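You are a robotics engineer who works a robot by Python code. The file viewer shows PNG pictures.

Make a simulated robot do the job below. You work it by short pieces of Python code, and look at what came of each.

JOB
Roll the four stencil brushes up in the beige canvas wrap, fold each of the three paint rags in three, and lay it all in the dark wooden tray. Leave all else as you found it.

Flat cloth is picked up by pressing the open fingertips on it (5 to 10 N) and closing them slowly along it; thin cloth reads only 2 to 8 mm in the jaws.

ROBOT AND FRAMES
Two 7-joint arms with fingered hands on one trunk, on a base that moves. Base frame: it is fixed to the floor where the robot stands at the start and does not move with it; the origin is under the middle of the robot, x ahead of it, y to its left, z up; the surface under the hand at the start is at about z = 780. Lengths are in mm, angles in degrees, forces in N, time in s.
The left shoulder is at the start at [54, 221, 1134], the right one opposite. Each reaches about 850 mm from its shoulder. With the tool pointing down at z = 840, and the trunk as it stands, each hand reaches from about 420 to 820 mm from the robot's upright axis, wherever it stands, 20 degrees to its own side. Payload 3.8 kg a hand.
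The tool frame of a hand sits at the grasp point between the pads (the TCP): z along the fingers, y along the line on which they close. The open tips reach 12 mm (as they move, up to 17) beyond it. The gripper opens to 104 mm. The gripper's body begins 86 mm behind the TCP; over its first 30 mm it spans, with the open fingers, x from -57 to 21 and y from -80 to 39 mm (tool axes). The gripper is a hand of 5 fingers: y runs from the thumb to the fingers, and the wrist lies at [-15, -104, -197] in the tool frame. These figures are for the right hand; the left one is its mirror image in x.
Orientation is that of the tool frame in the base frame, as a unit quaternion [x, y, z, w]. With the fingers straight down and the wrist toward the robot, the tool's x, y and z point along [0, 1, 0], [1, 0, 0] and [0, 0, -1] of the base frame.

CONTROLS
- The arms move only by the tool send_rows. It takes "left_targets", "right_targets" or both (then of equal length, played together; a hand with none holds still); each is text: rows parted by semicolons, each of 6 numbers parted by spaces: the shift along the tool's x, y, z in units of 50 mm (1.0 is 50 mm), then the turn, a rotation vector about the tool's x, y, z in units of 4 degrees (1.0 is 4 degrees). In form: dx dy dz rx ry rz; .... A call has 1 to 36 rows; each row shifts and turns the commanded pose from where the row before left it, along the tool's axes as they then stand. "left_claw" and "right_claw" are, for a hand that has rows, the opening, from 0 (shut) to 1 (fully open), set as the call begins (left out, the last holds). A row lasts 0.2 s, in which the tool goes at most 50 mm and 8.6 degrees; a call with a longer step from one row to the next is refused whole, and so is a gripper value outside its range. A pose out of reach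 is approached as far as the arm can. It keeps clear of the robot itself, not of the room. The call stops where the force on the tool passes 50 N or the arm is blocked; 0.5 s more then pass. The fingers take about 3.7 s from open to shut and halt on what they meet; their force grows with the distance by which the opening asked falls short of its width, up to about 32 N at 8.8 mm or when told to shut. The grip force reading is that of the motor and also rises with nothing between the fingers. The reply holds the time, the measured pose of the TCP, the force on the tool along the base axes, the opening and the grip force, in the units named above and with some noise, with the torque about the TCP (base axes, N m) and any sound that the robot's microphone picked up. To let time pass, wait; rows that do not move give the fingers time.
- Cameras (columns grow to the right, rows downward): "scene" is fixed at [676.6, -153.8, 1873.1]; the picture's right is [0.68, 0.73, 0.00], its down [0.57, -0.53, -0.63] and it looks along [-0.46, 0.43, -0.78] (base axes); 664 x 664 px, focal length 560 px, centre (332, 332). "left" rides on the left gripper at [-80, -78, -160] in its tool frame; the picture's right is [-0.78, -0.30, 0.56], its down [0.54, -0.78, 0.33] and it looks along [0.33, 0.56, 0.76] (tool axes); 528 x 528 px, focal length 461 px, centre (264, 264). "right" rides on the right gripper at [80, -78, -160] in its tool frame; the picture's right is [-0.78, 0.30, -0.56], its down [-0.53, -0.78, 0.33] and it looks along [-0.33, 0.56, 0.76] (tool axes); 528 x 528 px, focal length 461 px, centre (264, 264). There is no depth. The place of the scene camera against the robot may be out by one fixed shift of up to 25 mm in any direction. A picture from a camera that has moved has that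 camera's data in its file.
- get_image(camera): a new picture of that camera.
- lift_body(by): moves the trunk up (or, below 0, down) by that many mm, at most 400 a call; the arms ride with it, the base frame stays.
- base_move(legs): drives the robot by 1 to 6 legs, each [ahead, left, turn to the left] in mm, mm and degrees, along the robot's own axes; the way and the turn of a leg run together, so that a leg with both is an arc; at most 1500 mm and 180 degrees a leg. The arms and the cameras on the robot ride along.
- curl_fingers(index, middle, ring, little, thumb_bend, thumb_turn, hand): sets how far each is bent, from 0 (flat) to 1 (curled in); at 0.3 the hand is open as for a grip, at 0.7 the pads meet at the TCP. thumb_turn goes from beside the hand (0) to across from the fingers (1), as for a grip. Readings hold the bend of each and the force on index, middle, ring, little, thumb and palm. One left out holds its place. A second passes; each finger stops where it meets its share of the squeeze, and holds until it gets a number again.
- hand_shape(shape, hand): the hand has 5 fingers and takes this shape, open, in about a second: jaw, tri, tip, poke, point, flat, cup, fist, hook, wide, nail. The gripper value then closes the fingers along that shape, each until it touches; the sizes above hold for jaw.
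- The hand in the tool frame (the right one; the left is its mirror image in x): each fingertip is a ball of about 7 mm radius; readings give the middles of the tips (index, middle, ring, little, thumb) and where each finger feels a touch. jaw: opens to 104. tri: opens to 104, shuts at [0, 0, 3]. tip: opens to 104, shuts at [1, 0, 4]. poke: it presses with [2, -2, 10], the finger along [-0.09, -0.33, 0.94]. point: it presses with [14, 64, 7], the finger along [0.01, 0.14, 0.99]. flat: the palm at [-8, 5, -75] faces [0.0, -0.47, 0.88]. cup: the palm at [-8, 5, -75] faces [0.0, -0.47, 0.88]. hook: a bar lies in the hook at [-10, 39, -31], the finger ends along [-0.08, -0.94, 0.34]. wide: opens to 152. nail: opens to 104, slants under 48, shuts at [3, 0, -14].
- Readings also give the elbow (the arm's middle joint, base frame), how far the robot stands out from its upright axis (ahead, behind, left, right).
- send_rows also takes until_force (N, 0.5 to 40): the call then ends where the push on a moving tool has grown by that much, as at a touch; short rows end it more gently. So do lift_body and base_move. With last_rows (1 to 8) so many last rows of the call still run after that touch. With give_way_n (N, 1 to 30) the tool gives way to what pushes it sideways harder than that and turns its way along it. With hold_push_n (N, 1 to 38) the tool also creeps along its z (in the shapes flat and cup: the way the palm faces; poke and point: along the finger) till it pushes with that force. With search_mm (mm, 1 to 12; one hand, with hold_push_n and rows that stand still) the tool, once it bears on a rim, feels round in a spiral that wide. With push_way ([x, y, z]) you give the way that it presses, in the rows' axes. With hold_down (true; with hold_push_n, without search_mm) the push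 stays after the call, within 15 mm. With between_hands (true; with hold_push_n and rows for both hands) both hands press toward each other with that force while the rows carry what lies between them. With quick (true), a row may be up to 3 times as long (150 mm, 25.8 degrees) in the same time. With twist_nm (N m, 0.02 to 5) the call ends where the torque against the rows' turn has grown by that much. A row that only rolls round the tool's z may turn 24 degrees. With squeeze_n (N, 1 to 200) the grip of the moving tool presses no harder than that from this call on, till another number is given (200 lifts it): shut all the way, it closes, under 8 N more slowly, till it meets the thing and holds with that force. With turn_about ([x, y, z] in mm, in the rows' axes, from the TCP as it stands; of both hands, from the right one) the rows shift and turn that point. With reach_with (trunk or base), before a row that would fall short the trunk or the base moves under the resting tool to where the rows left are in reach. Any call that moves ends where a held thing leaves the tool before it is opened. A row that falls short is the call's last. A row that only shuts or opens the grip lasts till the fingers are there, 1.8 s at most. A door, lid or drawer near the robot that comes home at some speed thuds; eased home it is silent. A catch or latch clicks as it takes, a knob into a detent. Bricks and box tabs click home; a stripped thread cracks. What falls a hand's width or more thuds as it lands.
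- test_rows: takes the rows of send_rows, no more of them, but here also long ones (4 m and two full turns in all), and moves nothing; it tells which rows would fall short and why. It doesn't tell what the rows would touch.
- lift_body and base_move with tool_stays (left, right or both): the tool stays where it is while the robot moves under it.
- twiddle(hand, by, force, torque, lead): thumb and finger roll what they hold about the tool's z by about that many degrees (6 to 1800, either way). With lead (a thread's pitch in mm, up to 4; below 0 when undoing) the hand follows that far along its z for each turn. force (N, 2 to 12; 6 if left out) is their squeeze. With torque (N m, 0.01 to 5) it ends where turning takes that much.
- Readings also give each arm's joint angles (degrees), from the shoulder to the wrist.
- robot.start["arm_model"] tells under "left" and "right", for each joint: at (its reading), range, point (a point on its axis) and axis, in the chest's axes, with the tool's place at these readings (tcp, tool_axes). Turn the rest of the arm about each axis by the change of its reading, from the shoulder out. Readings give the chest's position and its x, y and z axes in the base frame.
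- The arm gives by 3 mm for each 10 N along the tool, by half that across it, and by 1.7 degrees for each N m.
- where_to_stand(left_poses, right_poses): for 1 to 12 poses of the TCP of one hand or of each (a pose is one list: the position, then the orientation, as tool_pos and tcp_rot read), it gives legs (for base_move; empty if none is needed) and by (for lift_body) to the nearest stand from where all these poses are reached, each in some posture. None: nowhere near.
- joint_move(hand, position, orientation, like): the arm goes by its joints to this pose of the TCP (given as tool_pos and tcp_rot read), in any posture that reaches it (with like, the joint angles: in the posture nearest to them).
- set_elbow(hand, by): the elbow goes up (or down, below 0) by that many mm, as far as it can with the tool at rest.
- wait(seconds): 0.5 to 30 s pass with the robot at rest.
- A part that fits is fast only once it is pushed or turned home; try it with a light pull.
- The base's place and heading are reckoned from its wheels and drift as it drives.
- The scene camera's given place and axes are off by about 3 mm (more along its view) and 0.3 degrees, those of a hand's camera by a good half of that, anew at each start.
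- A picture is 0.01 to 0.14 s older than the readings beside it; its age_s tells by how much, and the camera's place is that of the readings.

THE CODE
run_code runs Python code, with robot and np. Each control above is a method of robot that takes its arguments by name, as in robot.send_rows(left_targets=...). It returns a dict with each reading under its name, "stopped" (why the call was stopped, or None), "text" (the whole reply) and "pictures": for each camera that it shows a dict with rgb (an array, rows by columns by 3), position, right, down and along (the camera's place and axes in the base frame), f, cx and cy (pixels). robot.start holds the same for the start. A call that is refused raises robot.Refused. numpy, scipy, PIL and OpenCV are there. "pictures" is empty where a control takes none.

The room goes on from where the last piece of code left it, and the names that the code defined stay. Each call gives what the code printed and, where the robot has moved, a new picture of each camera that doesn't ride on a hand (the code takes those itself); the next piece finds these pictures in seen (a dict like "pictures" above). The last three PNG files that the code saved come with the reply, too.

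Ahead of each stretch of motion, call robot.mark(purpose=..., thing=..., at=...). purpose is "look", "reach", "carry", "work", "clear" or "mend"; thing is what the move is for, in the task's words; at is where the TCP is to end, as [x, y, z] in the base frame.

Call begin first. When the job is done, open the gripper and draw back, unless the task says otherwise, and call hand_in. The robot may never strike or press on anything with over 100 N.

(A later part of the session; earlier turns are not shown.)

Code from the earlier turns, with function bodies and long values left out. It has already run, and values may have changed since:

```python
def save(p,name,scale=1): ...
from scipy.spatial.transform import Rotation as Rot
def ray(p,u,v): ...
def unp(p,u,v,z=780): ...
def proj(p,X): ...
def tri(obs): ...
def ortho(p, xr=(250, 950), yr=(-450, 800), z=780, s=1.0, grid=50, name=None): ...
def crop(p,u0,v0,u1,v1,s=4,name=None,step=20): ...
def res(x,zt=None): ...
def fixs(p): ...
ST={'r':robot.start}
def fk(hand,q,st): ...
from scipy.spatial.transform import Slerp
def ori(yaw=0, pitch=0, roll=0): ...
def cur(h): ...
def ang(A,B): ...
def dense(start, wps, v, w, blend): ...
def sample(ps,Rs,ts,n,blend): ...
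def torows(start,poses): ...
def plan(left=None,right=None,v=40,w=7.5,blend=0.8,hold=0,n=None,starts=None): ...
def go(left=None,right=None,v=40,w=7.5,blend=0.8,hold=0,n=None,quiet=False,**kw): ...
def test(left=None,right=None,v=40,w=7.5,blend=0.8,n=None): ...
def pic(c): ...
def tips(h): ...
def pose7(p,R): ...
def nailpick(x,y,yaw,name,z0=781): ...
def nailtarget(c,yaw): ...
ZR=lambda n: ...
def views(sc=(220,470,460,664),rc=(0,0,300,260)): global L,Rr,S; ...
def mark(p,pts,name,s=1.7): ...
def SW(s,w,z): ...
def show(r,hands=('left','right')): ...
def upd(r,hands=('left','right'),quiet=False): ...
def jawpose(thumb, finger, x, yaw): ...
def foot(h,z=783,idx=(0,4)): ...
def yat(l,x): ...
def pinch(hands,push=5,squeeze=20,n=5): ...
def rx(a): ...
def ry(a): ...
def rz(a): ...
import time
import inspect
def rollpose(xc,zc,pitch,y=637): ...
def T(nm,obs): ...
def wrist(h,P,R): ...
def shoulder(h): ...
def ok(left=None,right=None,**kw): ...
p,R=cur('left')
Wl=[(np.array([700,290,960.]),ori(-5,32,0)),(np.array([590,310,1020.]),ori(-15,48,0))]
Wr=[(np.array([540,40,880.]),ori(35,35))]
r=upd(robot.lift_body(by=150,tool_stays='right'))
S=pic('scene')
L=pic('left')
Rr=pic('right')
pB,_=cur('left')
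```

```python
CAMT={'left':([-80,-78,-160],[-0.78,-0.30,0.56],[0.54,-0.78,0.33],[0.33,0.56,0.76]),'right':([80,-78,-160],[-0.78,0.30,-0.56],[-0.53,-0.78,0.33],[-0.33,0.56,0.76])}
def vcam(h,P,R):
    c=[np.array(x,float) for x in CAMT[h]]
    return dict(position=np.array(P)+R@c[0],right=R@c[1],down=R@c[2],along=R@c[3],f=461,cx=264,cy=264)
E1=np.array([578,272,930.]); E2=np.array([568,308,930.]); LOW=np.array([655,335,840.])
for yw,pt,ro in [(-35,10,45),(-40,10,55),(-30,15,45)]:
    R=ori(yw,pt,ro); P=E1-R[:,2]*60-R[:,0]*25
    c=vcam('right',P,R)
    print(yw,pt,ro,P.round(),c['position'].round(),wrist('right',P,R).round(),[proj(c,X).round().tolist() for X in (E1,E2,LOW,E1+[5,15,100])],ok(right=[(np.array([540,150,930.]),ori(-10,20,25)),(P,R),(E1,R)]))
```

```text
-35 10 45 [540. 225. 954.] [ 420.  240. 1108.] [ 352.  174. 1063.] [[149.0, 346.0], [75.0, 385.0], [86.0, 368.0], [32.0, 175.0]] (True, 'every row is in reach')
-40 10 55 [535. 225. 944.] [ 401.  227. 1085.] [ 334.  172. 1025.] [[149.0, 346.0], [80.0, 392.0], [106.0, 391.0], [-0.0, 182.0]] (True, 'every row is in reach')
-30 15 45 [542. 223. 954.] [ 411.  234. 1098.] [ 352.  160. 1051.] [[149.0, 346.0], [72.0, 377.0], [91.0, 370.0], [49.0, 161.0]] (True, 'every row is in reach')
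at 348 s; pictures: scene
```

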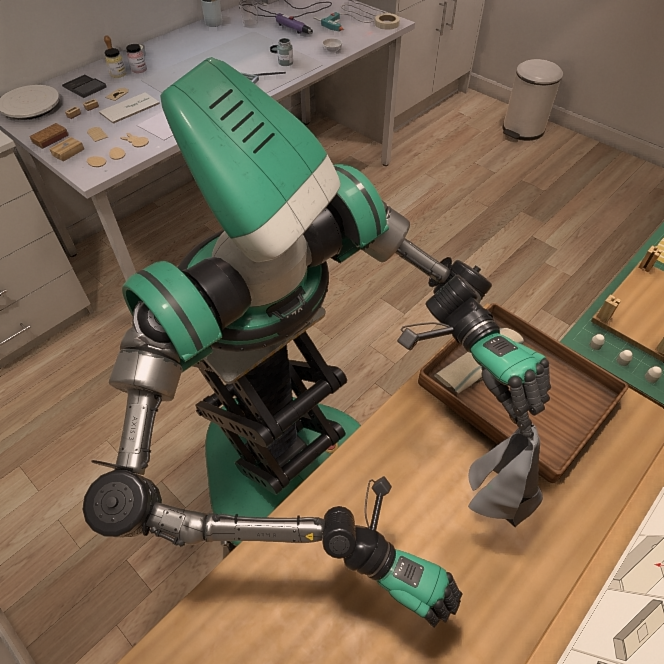

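```python
RE=ori(-33,12,45); P=E1-RE[:,2]*68-RE[:,0]*28
robot.mark(purpose='reach',thing='grey paint rag',at=E1.tolist())
r=go(right=[(np.array([560,150,930.]),ori(-5,20,22)),(P,RE)],v=30,right_claw=0.35)
S=pic('scene'); L=pic('left'); Rr=pic('right')
save(Rr,'r.png',1.8); crop(S,430,400,570,550,6.5,'c1.png',10); print(r['right_elbow'],r['right_joint angles'])
```

```text
t 350.6 stopped: None
  right [536.5, 220.1, 957.8] y [ 0.82 -0.53  0.21] z [ 0.51  0.52 -0.69] F [0.4, 0.4, 0.1] open 37.0 grip 0.1
[216.9, -126.9, 974.8] [52.1, 40.9, -57.0, 126.5, 3.8, -76.3, 112.5]
at 351 s; pictures: scene, r.png, c1.png
```

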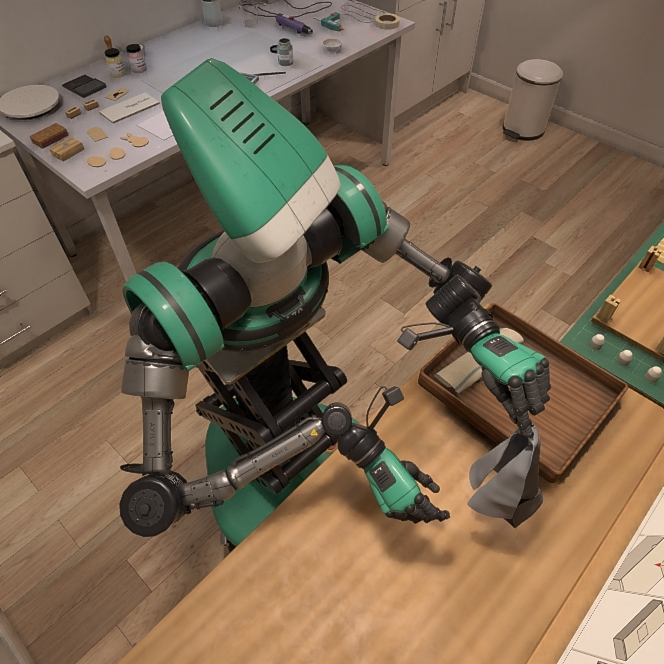

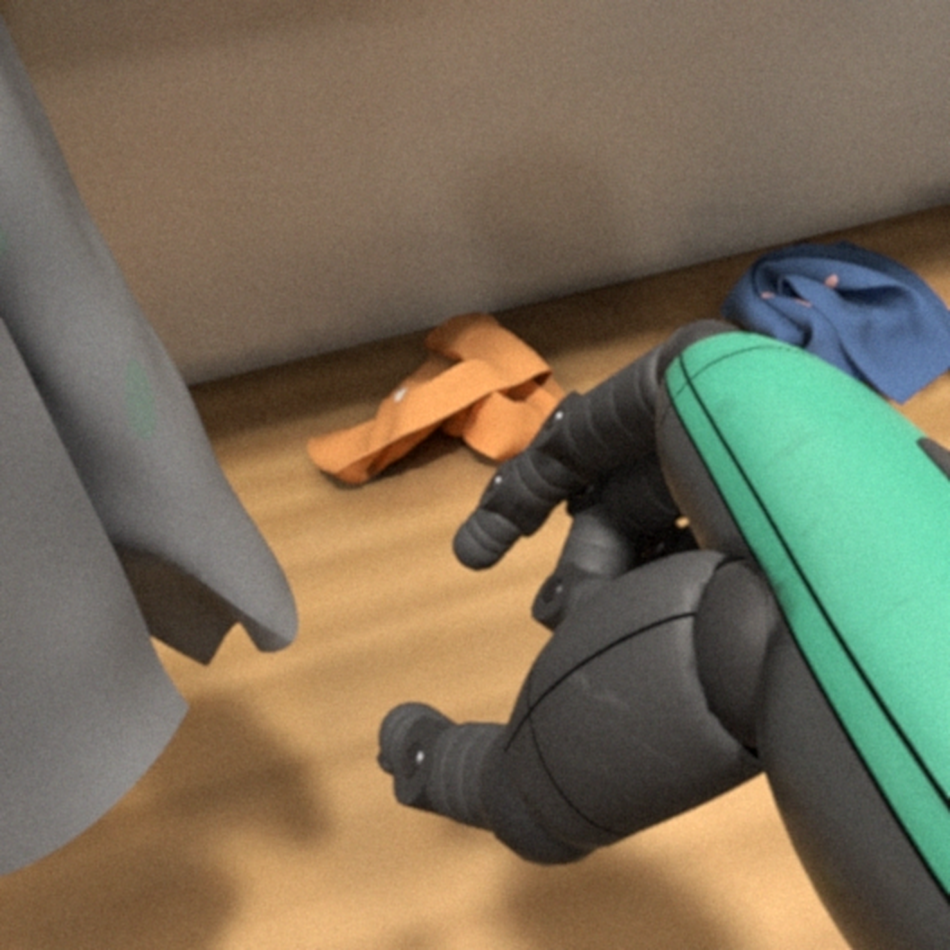

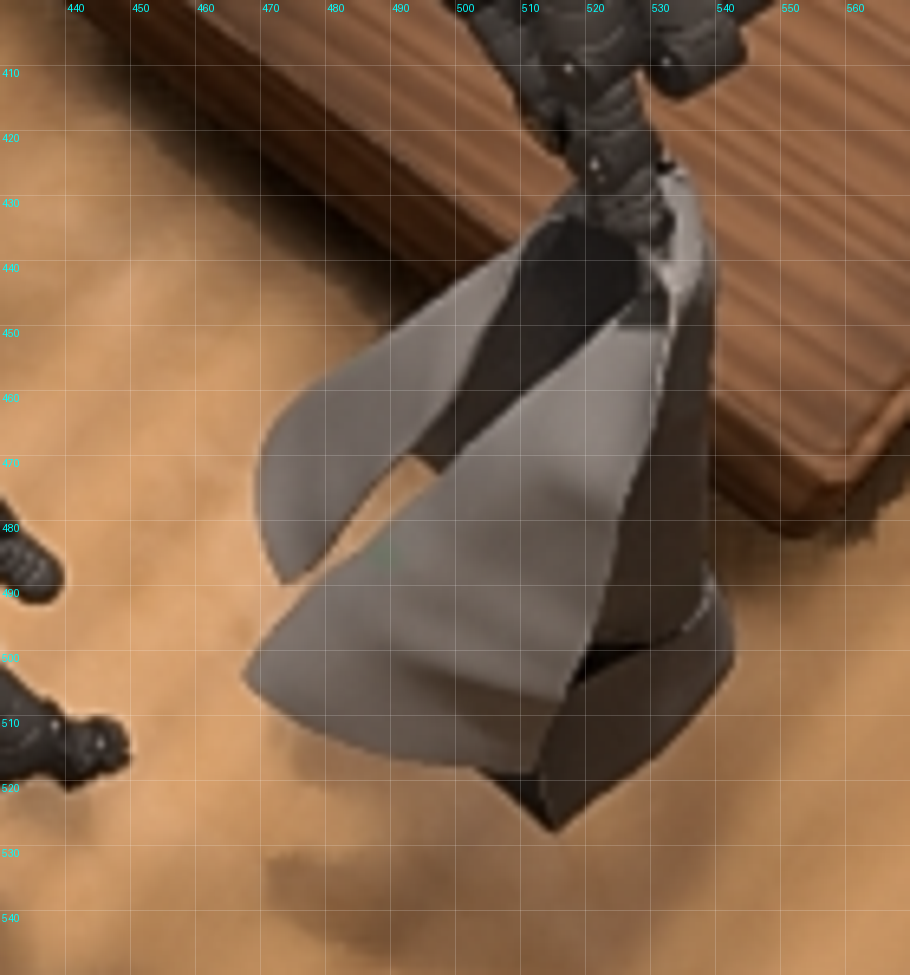

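```python
E2=T('E2',[(Rr,104.4,392.8),(S,473.3,489.7)])
LOW=T('low',[(Rr,115.5,369.5),(S,515,528)])
T('E1 fold',[(Rr,163,355),(S,467.3,504)])
pB,_=cur('left'); print(np.linalg.norm(E2-pB),np.linalg.norm(LOW-pB))
tr=tips('right'); print(tr[[0,4]],[proj(S,x).round(1) for x in tr[[0,4]]])
# edge points of the near flap: intersect right-camera rays with the scene outline
def epi(pa,uv,pb,poly):
    # point on the ray of pa/uv whose picture in pb is nearest to the polyline
    d=unp(pa,*uv,700)-pa['position']; d/=np.linalg.norm(d)
    ts=np.arange(80,600,0.5); X=pa['position']+ts[:,None]*d; q=proj(pb,X)
    poly=np.array(poly,float); pp=np.concatenate([np.linspace(poly[i],poly[i+1],30) for i in range(len(poly)-1)])
    D=np.linalg.norm(q[:,None]-pp[None],axis=2).min(1); i=D.argmin(); return X[i].round(),round(D[i],1)
side=[(473.3,489.7),(480,483),(487,474.5),(493,470),(499,462),(505,448),(511,436)]
bot=[(473.3,489.7),(470,482),(468.7,474),(471,465),(478,459)]
for uv in [(83,353),(64,303),(30,235)]: print('side',epi(Rr,uv,S,side))
for uv in [(85,425),(50,460),(10,482)]: print('bottom',epi(Rr,uv,S,bot))
```

```text
E2 [568. 300. 918.] [[-10.8, -1.3], [-2.2, 2.0]]
low [655. 327. 840.] [[-18.2, -3.1], [-5.6, 4.6]]
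E1 fold [578. 268. 925.] [[-10.3, -2.1], [-2.5, 1.8]]
252.31423166769682 336.5386553952586
[[559.3 208.3 959.9]
 [517.  235.8 950.3]] [array([437.3, 513.8]), array([428. , 487.7])]
side (array([572., 297., 943.]), np.float64(0.1))
side (array([576., 296., 972.]), np.float64(0.1))
side (array([ 580.,  297., 1007.]), np.float64(0.1))
bottom (array([565., 311., 897.]), np.float64(2.4))
bottom (array([548., 326., 900.]), np.float64(0.1))
bottom (array([537., 339., 908.]), np.float64(0.1))
at 351 s; pictures: none, as the robot has not moved
```

```python
import copy
def shifted(p,d):
    q=dict(p); q['position']=np.array(p['position'])+np.array(d,float); return q
crop(S,410,475,460,525,16,'c1.png',5)
def calib(S,pairs):
    from scipy.optimize import least_squares
    f=lambda d: np.concatenate([proj(shifted(S,[d[0],d[1],0]),X)-np.array(uv) for X,uv in pairs])
    s=least_squares(f,[0,0]); return np.r_[s.x,0],s.fun.round(1)
d,res=calib(S,[(tr[0],(445,514.7)),(tr[4],(435.5,488.5))]); print(d,res)
S2=shifted(S,d)
E2=T('E2',[(Rr,104.4,392.8),(S2,473.3,489.7)]); LOW=T('low',[(Rr,115.5,369.5),(S2,515,528)])
for uv in [(83,353),(64,303),(30,235)]: print('side',epi(Rr,uv,S2,side))
for uv in [(85,425),(50,460),(10,482)]: print('bottom',epi(Rr,uv,S2,bot))
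print(np.linalg.norm(E2-pB),np.linalg.norm(LOW-pB)); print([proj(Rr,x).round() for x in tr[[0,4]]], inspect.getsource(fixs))
```

```text
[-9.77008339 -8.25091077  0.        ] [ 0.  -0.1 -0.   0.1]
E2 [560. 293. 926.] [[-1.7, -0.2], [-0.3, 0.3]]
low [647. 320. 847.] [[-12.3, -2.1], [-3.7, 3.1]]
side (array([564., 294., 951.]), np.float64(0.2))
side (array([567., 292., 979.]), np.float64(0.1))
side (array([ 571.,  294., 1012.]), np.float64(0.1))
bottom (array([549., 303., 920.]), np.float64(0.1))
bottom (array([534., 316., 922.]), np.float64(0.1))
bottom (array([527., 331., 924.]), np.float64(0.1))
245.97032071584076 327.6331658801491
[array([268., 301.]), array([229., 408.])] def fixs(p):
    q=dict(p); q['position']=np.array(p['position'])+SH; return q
at 351 s; pictures: c1.png
```

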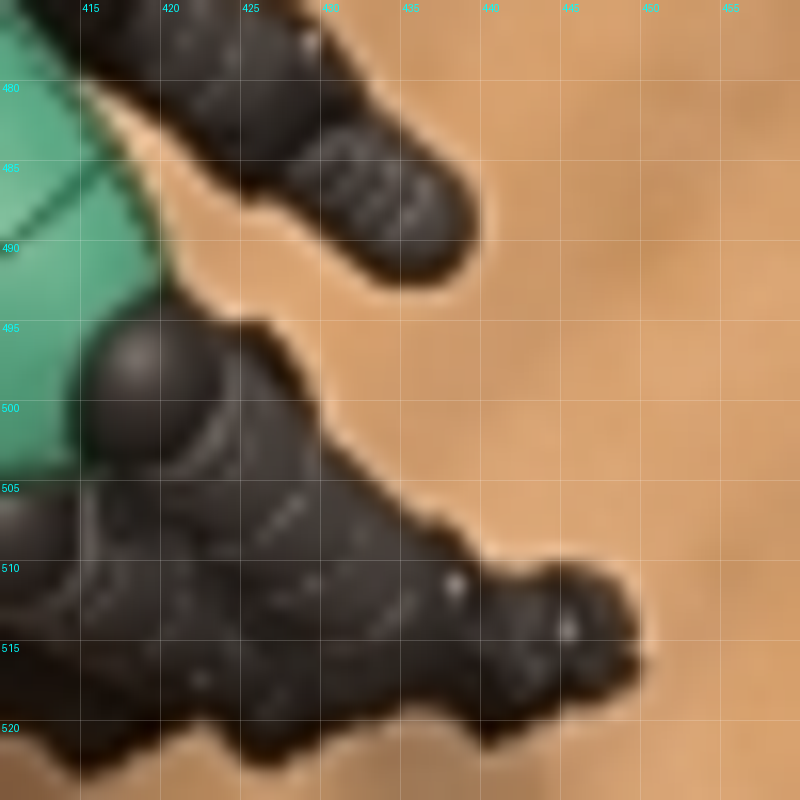

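```python
for z in (900,920,940): X=unp(S2,512,518,z); print(X.round(),round(np.linalg.norm(X-pB)))
F0=unp(S2,512,518,925); F1=pB+rz(-45)@(F0-pB); print(F1)
RF=ori(48,8,30); P=F1-RF[:,2]*45-RF[:,0]*45
RL=ori(-60,48)
c=vcam('right',P,RF); print(P,proj(c,F1))
Wr=[(np.array([560,160,955.]),ori(5,12,38)),(P,RF)]
print(ok(left=[(pB,RL)],right=Wr+[(F1,RF)],v=25))
robot.mark(purpose='reach',thing='grey paint rag',at=F1.round().tolist())
r=go(left=[(pB,RL)],right=Wr,v=25,w=6)
time.sleep(1.5)
S=pic('scene'); L=pic('left'); Rr=pic('right')
save(Rr,'r.png',1.8); crop(S,430,410,570,570,6,'c1.png',10); print(r['right_elbow'],r['right_joint angles'])
```

```text
[636. 315. 900.] 273
[637. 305. 920.] 254
[638. 295. 940.] 235
[618.02495552 270.68079987 925.        ]
[662.17304258 227.8450359  941.31084714] [123.97204189 319.39951666]
(True, 'every row is in reach')
t 354.8 stopped: None
  left [589.6, 309.7, 1169.7] y [ 0.34 -0.58  0.74] z [ 0.37 -0.64 -0.67] F [0.2, -0.4, -0.4] open 0.0 grip 9.1
  right [661.4, 226.1, 942.6] y [0.67 0.73 0.14] z [-0.29  0.42 -0.86] F [-0.2, 0.3, 0.1] open 37.0 grip 0.0
[332.1, 18.1, 1095.0] [87.3, 10.2, -57.7, 25.4, 107.9, -72.6, -35.2]
at 355 s; pictures: scene, r.png, c1.png
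```

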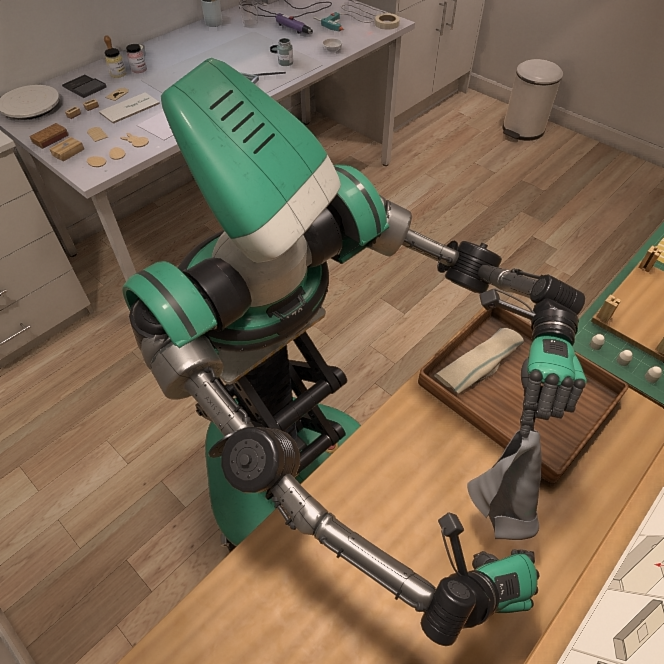

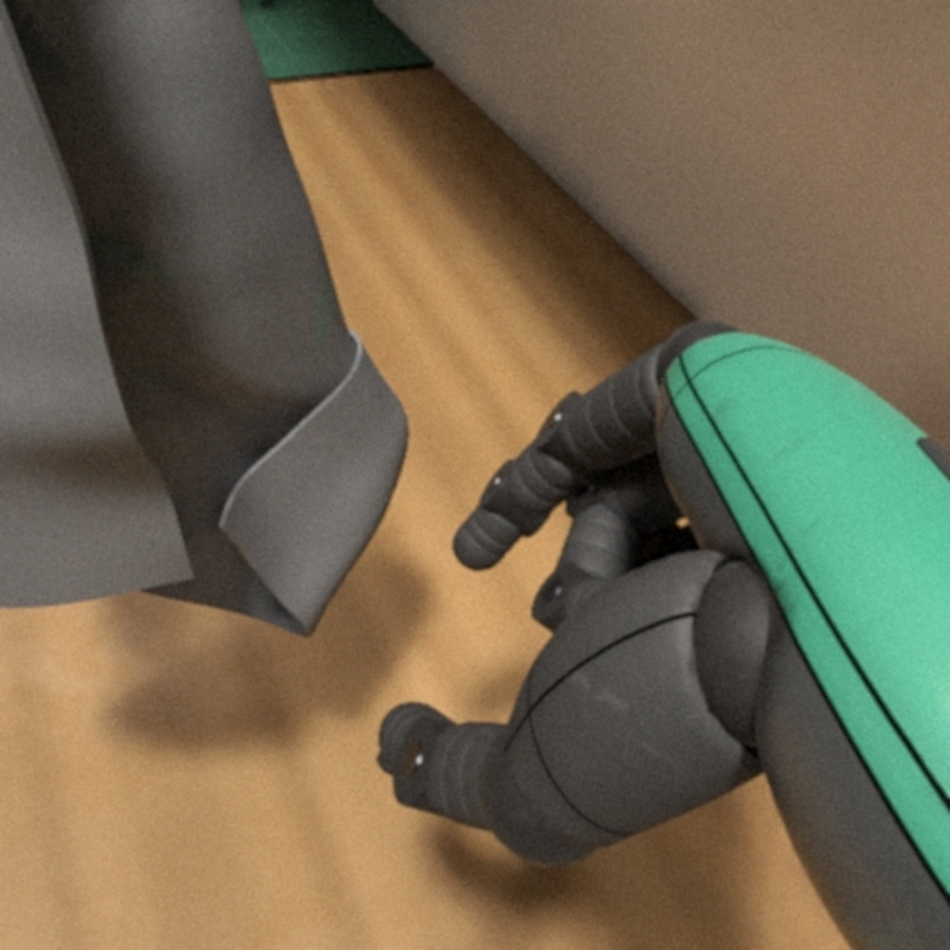

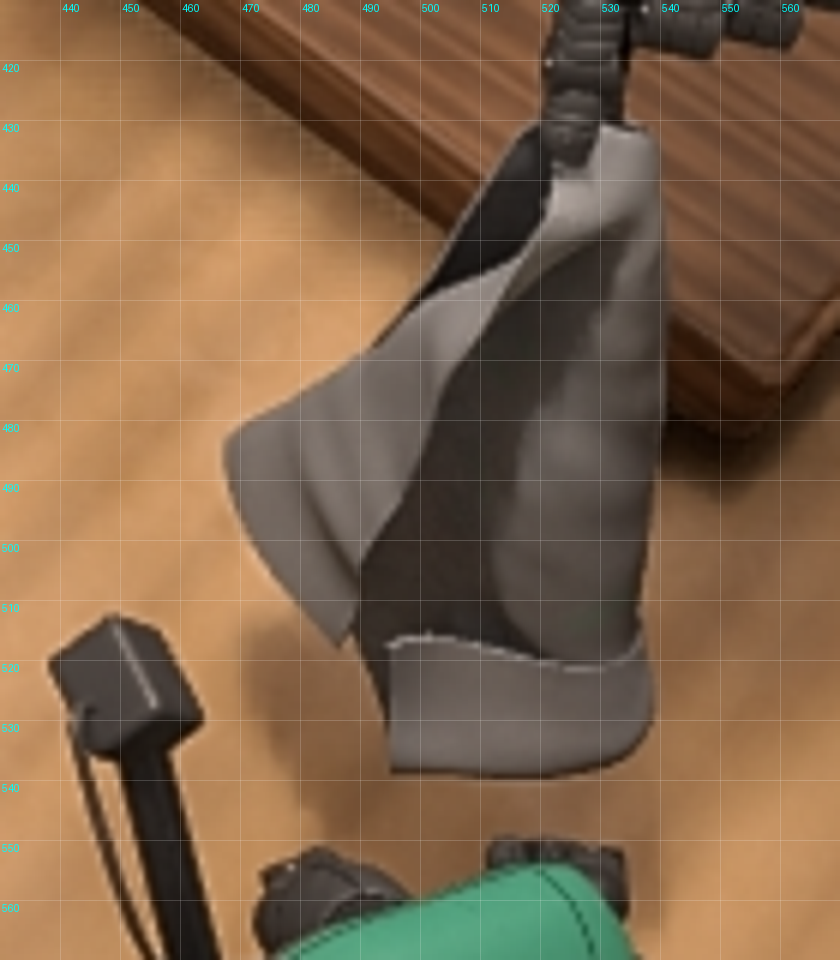

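```python
DS=d.copy(); S2=shifted(S,DS)
F=T('F',[(Rr,106.7,321.7),(S2,486.8,518)])
side=[(486.8,518),(489.5,511),(490,504),(497,493),(504,474),(511,463),(518,450)]
bot=[(486.8,518),(478,508),(470,495),(467,485)]
for uv in [(97,278),(71,233),(55,172),(42,111)]: print('side',epi(Rr,uv,S2,side))
for uv in [(80,327),(40,334),(2,337)]: print('bottom',epi(Rr,uv,S2,bot))
T('cuff corner',[(Rr,122,292),(S2,494.5,517.5)]); T('cuff bottom',[(Rr,172,352),(S2,495,538.5)])
print(np.linalg.norm(F-pB))
```

```text
F [609. 265. 936.] [[-2.3, -0.6], [0.2, 0.6]]
side (array([609., 255., 977.]), np.float64(0.0))
side (array([605., 256., 999.]), np.float64(0.1))
side (array([ 604.,  254., 1024.]), np.float64(0.1))
side (array([ 605.,  254., 1043.]), np.float64(0.1))
bottom (array([599., 270., 930.]), np.float64(0.0))
bottom (array([583., 274., 927.]), np.float64(0.0))
bottom (array([568., 282., 921.]), np.float64(0.2))
cuff corner [618. 271. 946.] [[-2.0, -0.6], [0.2, 0.6]]
cuff bottom [637. 264. 895.] [[-1.7, -1.7], [-0.2, 0.8]]
238.74905970837247
at 355 s; pictures: none, as the robot has not moved
```

```python
u=np.array([-0.92,0.38,0]); nrm=np.array([0.38,0.92,0])
G=np.array([597,267,951.]); RF=ori(62,17,30)
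Wr=[(G-48*u-9*nrm+[0,0,15],RF,18),(G-16*u-8*nrm+[0,0,12],RF,12),(G-6*nrm,RF,8)]
print(ok(right=Wr))
robot.mark(purpose='reach',thing='grey paint rag',at=G.tolist())
r=go(right=Wr,right_claw=0.26)
S=pic('scene'); Rr=pic('right')
crop(Rr,100,150,400,450,3.2,'r.png',0); crop(S,430,410,570,570,6,'c1.png',0)
```

```text
(True, 'every row is in reach')
t 357.5 stopped: None
  right [594.7, 261.8, 950.7] y [0.45 0.84 0.29] z [-0.32  0.46 -0.83] F [0.1, 0.3, 0.3] open 27.3 grip 0.1
at 358 s; pictures: scene, r.png, c1.png
```

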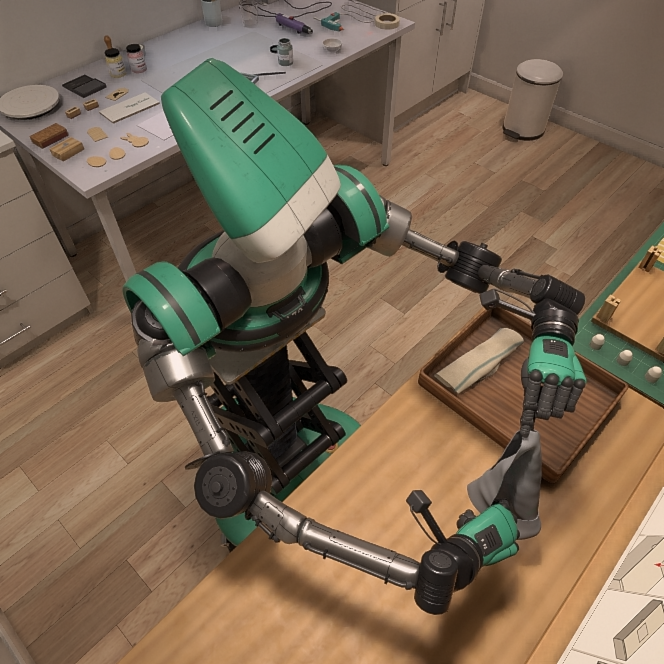

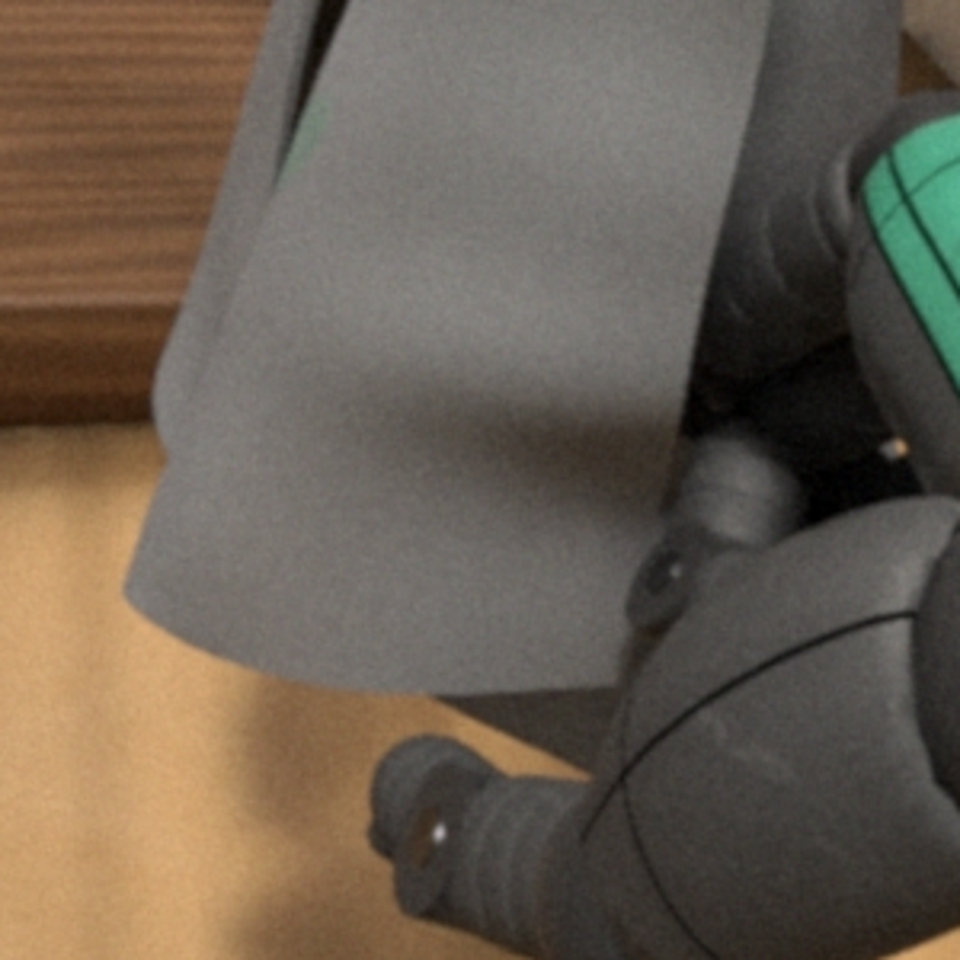

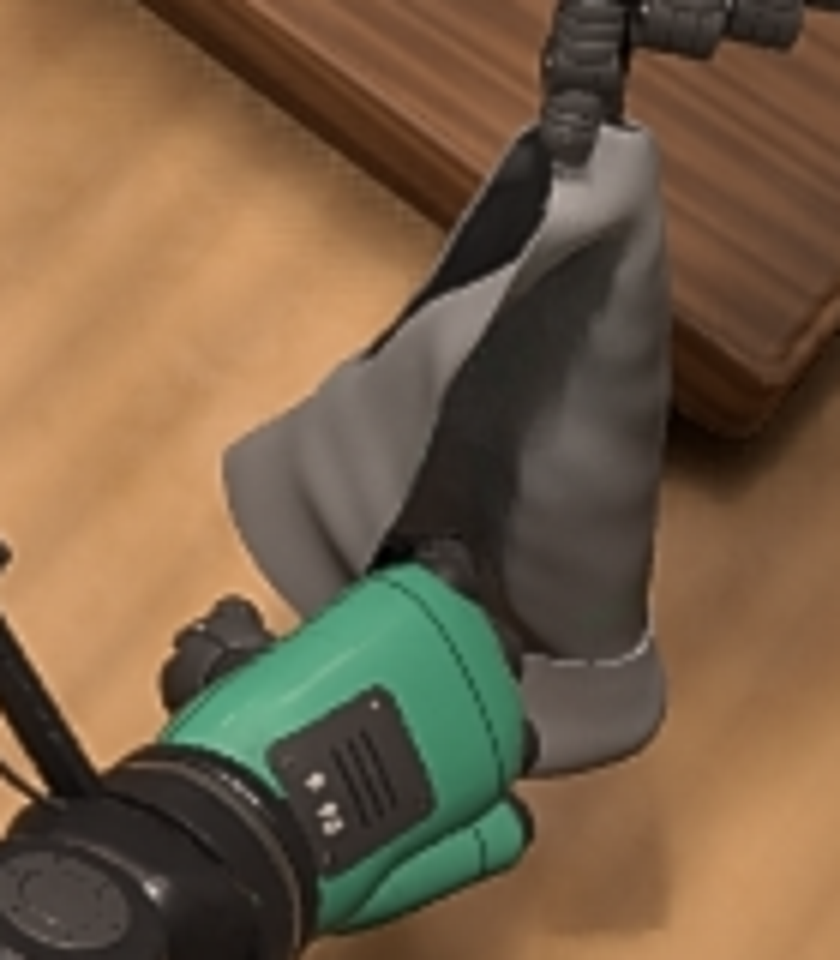

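```python
print(cur('right')[0], ST['r']['right_opening'])
p,R=cur('right')
r=go(right=[(p+3*nrm-2*u+[0,0,4],R)],n=3,hold=4,right_claw=0,squeeze_n=20)
print(r['right_fingertips'][0],r['right_fingertips'][4])
S=pic('scene'); Rr=pic('right')
crop(Rr,100,150,400,450,3.2,'r.png',0)
```

```text
[594.7 261.8 950.7] 27.3
t 359.5 stopped: None
  right [597.6, 263.6, 954.8] y [0.45 0.84 0.29] z [-0.32  0.46 -0.83] F [-0.17, 0.4, 0.11] open 0.0 grip 13.9
[0.4, 6.8, 4.4] [-0.8, -8.2, 4.3]
at 360 s; pictures: scene, r.png
```

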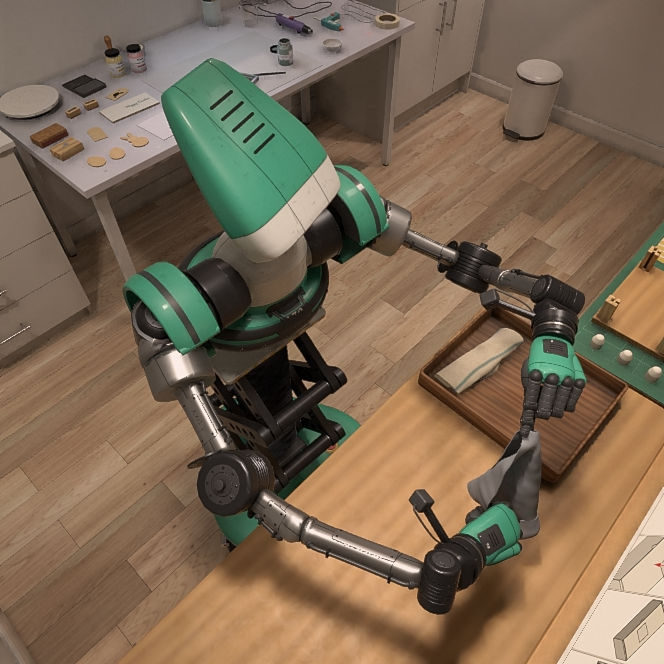

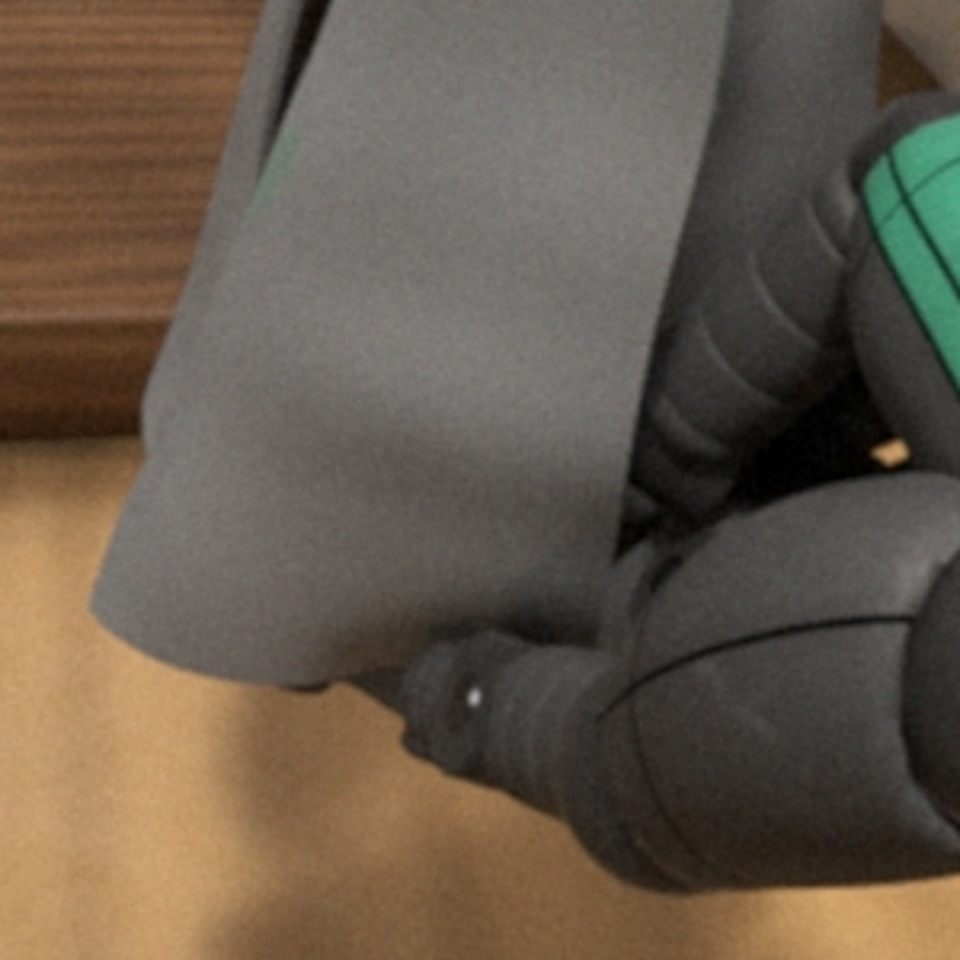

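```python
def slerp(Ra,Rb,t): return Slerp([0,1],Rot.from_matrix(np.array([Ra,Rb])))([t]).as_matrix()[0]
def spread(pl1,Rl1,pr1,Rr1,n=5):
    (pl,Rl),(pr,Rr_)=cur('left'),cur('right')
    m0,m1=(pl+pr)/2,(pl1+pr1)/2; d0,d1=pr-pl,pr1-pl1; l0,l1=np.linalg.norm(d0),np.linalg.norm(d1)
    Wl,Wr=[],[]
    for t in np.linspace(0,1,n+1)[1:]:
        dd=d0/l0*(1-t)+d1/l1*t; dd*=(l0*(1-t)+l1*t-6*np.sin(np.pi*t))/np.linalg.norm(dd); m=m0*(1-t)+m1*t
        Wl.append((m-dd/2,slerp(Rl,Rl1,t))); Wr.append((m+dd/2,slerp(Rr_,Rr1,t)))
    return Wl,Wr
def both(Wl,Wr,n,check=True,**kw):
    # both hands pass their k-th waypoints together
    k={}
    for h,W in (('left',Wl),('right',Wr)):
        s=cur(h); ps=np.array([s[0]]+[np.array(w[0],float) for w in W]); Rs=[s[1]]+[w[1] for w in W]
        ts=np.r_[0,np.cumsum([w[2] if len(w)>2 else 1 for w in Wl])]; ts=ts*n/ts[-1]
        k[h+'_targets']=torows(s,sample(ps,Rs,ts,n,0.8))
    if check:
        t=robot.test_rows(**k)['text']
        if 'every row' not in t or check=='only': print(t.split('\n')[0][:400]); return None
    return upd(robot.send_rows(**k,**kw))
Wl,Wr=spread(np.array([630,368,1085.]),ori(-62,28),np.array([630,152,1085.]),ori(12,25,-10))
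robot.mark(purpose='work',thing='grey paint rag',at=[630,152,1085])
r=both(Wl,Wr,12)
time.sleep(1.5)
S=pic('scene'); L=pic('left'); Rr=pic('right')
save(L,'l.png',1.6); save(Rr,'r.png',1.6); crop(S,380,380,620,640,3.6,'c1.png',0)
```

```text
t 362.8 stopped: None
  left [629.9, 367.0, 1085.0] y [ 0.42 -0.78  0.47] z [ 0.22 -0.42 -0.88] F [0.2, -0.2, 0.2] open 0.0 grip 9.1
  right [630.0, 151.4, 1085.5] y [0.89 0.18 0.43] z [ 0.44 -0.08 -0.89] F [-0.4, 0.6, 0.2] open 0.0 grip 19.4
at 365 s; pictures: scene, l.png, r.png, c1.png
```

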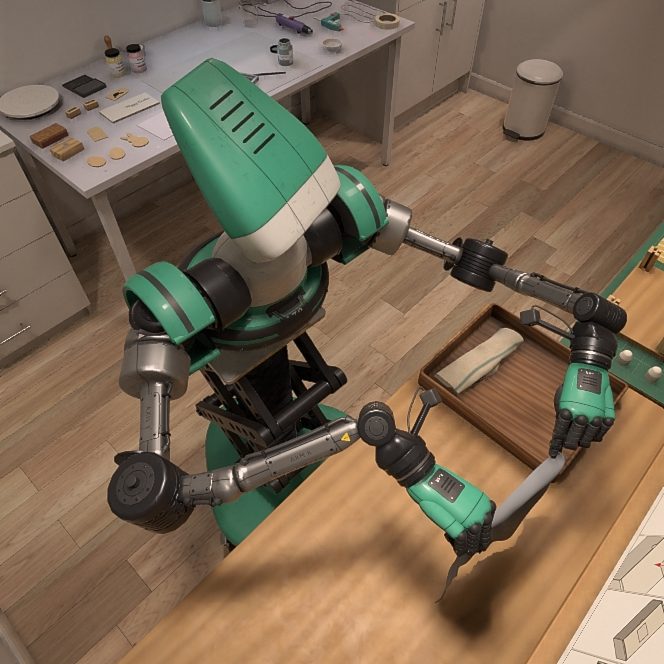

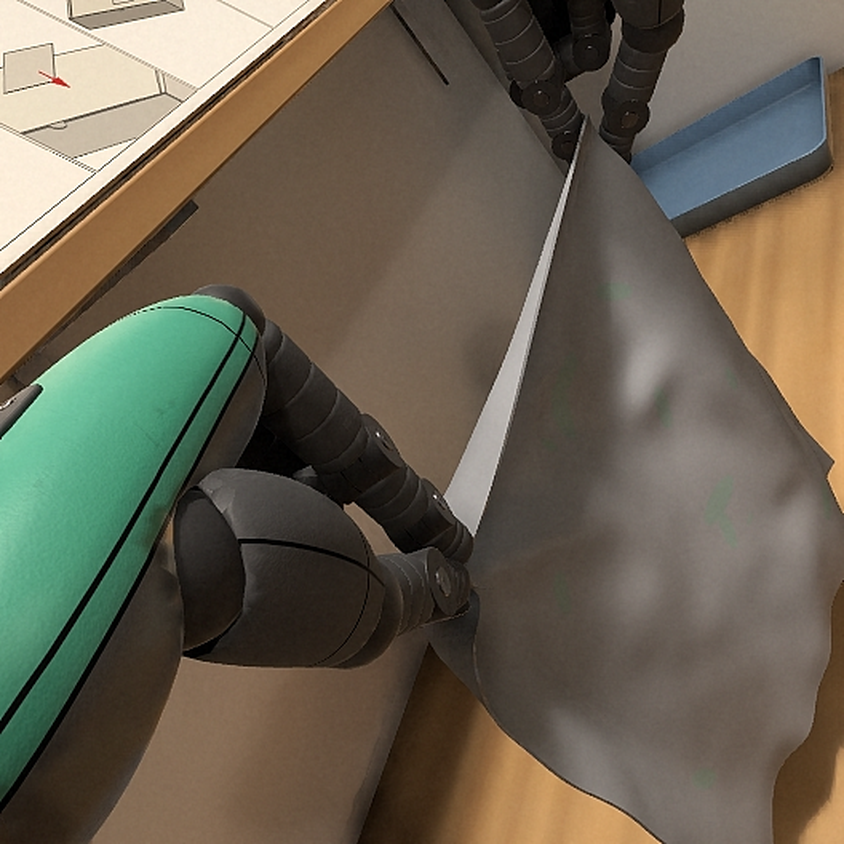

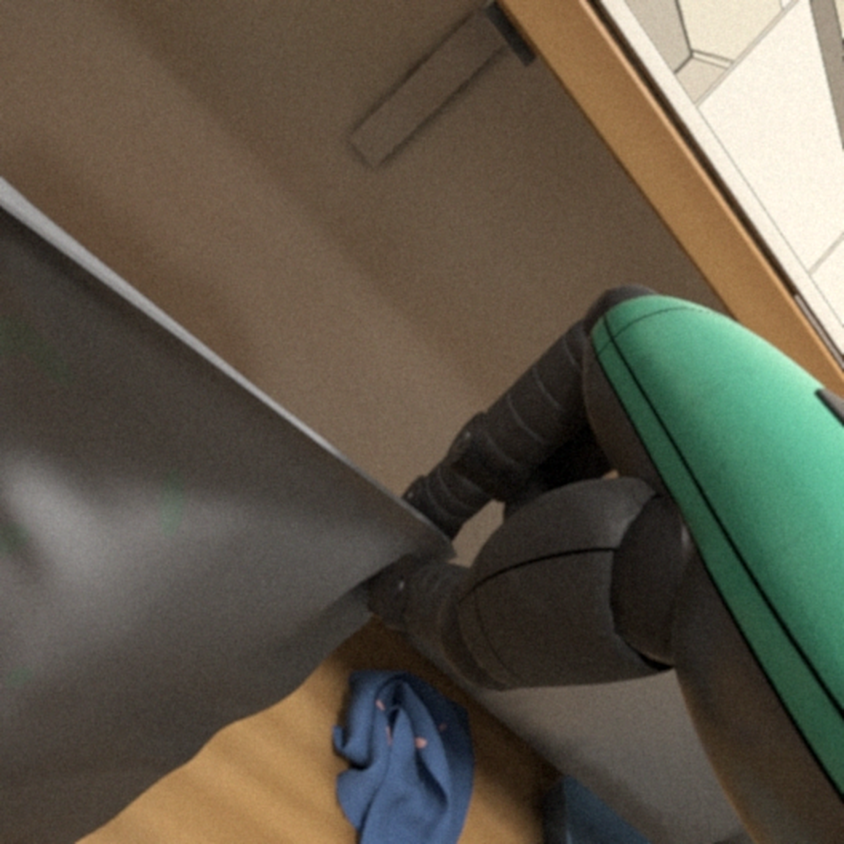

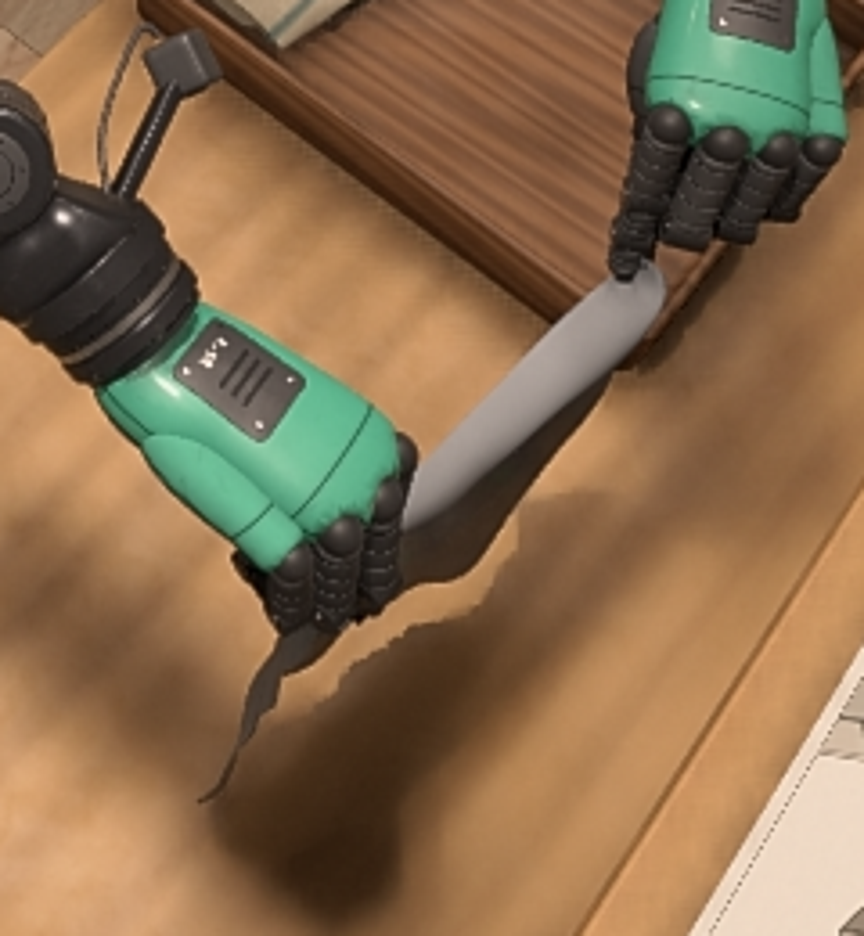

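```python
S2=shifted(S,DS); print(T('bottom right',[(L,833/1.6,462/1.6),(S2,380+199/3.6,380+802/3.6)]))
def pair(x,z,Rl,Rr_,yc=260,half=108,dt=1,dxl=0,dzl=0): return (np.array([x+dxl,yc+half,z+dzl],float),Rl,dt),(np.array([x,yc-half,z],float),Rr_,dt)
PP=[pair(672,1045,ori(-58,28),ori(14,25,-10),dt=3),pair(660,1015,ori(-58,27),ori(16,24,-8),dt=1.5),pair(560,915,ori(-66,18),ori(28,18,-4),dt=5),pair(470,838,ori(-74,10),ori(40,12,0),dt=4.5),pair(405,808,ori(-78,6),ori(46,8,0),dt=3.5)]
Wl=[a for a,b in PP]; Wr=[b for a,b in PP]
robot.mark(purpose='work',thing='grey paint rag',at=[405,152,808])
r=both(Wl,Wr,19)
if r:
    print(r['left_elbow'],r['right_elbow'],r['right_joint angles'])
    S=pic('scene'); L=pic('left'); Rr=pic('right'); S2=shifted(S,DS)
    save(L,'l.png',1.6); save(Rr,'r.png',1.6); ortho(S2,(340,720),(80,440),z=785,s=2.5,grid=25,name='o1.png')
```

```text
bottom right [632. 126. 845.] [[2.1, -0.8], [1.1, 0.6]]
[632.21376548 125.58172693 844.55348655]
t 369.5 stopped: None
  left [404.2, 369.4, 807.7] y [ 0.21 -0.97  0.11] z [ 0.02 -0.1  -0.99] F [0.2, -2.8, 0.4] open 0.0 grip 19.9
  right [404.4, 151.6, 807.2] y [0.69 0.72 0.14] z [ 0.1   0.1  -0.99] F [-0.1, 3.6, -0.1] open 0.0 grip 20.0
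[151.9, 718.9, 992.3] [149.2, -218.8, 1071.0] [66.0, 70.3, -84.9, 129.7, 45.7, -35.2, 26.7]
at 371 s; pictures: scene, l.png, r.png, o1.png
```

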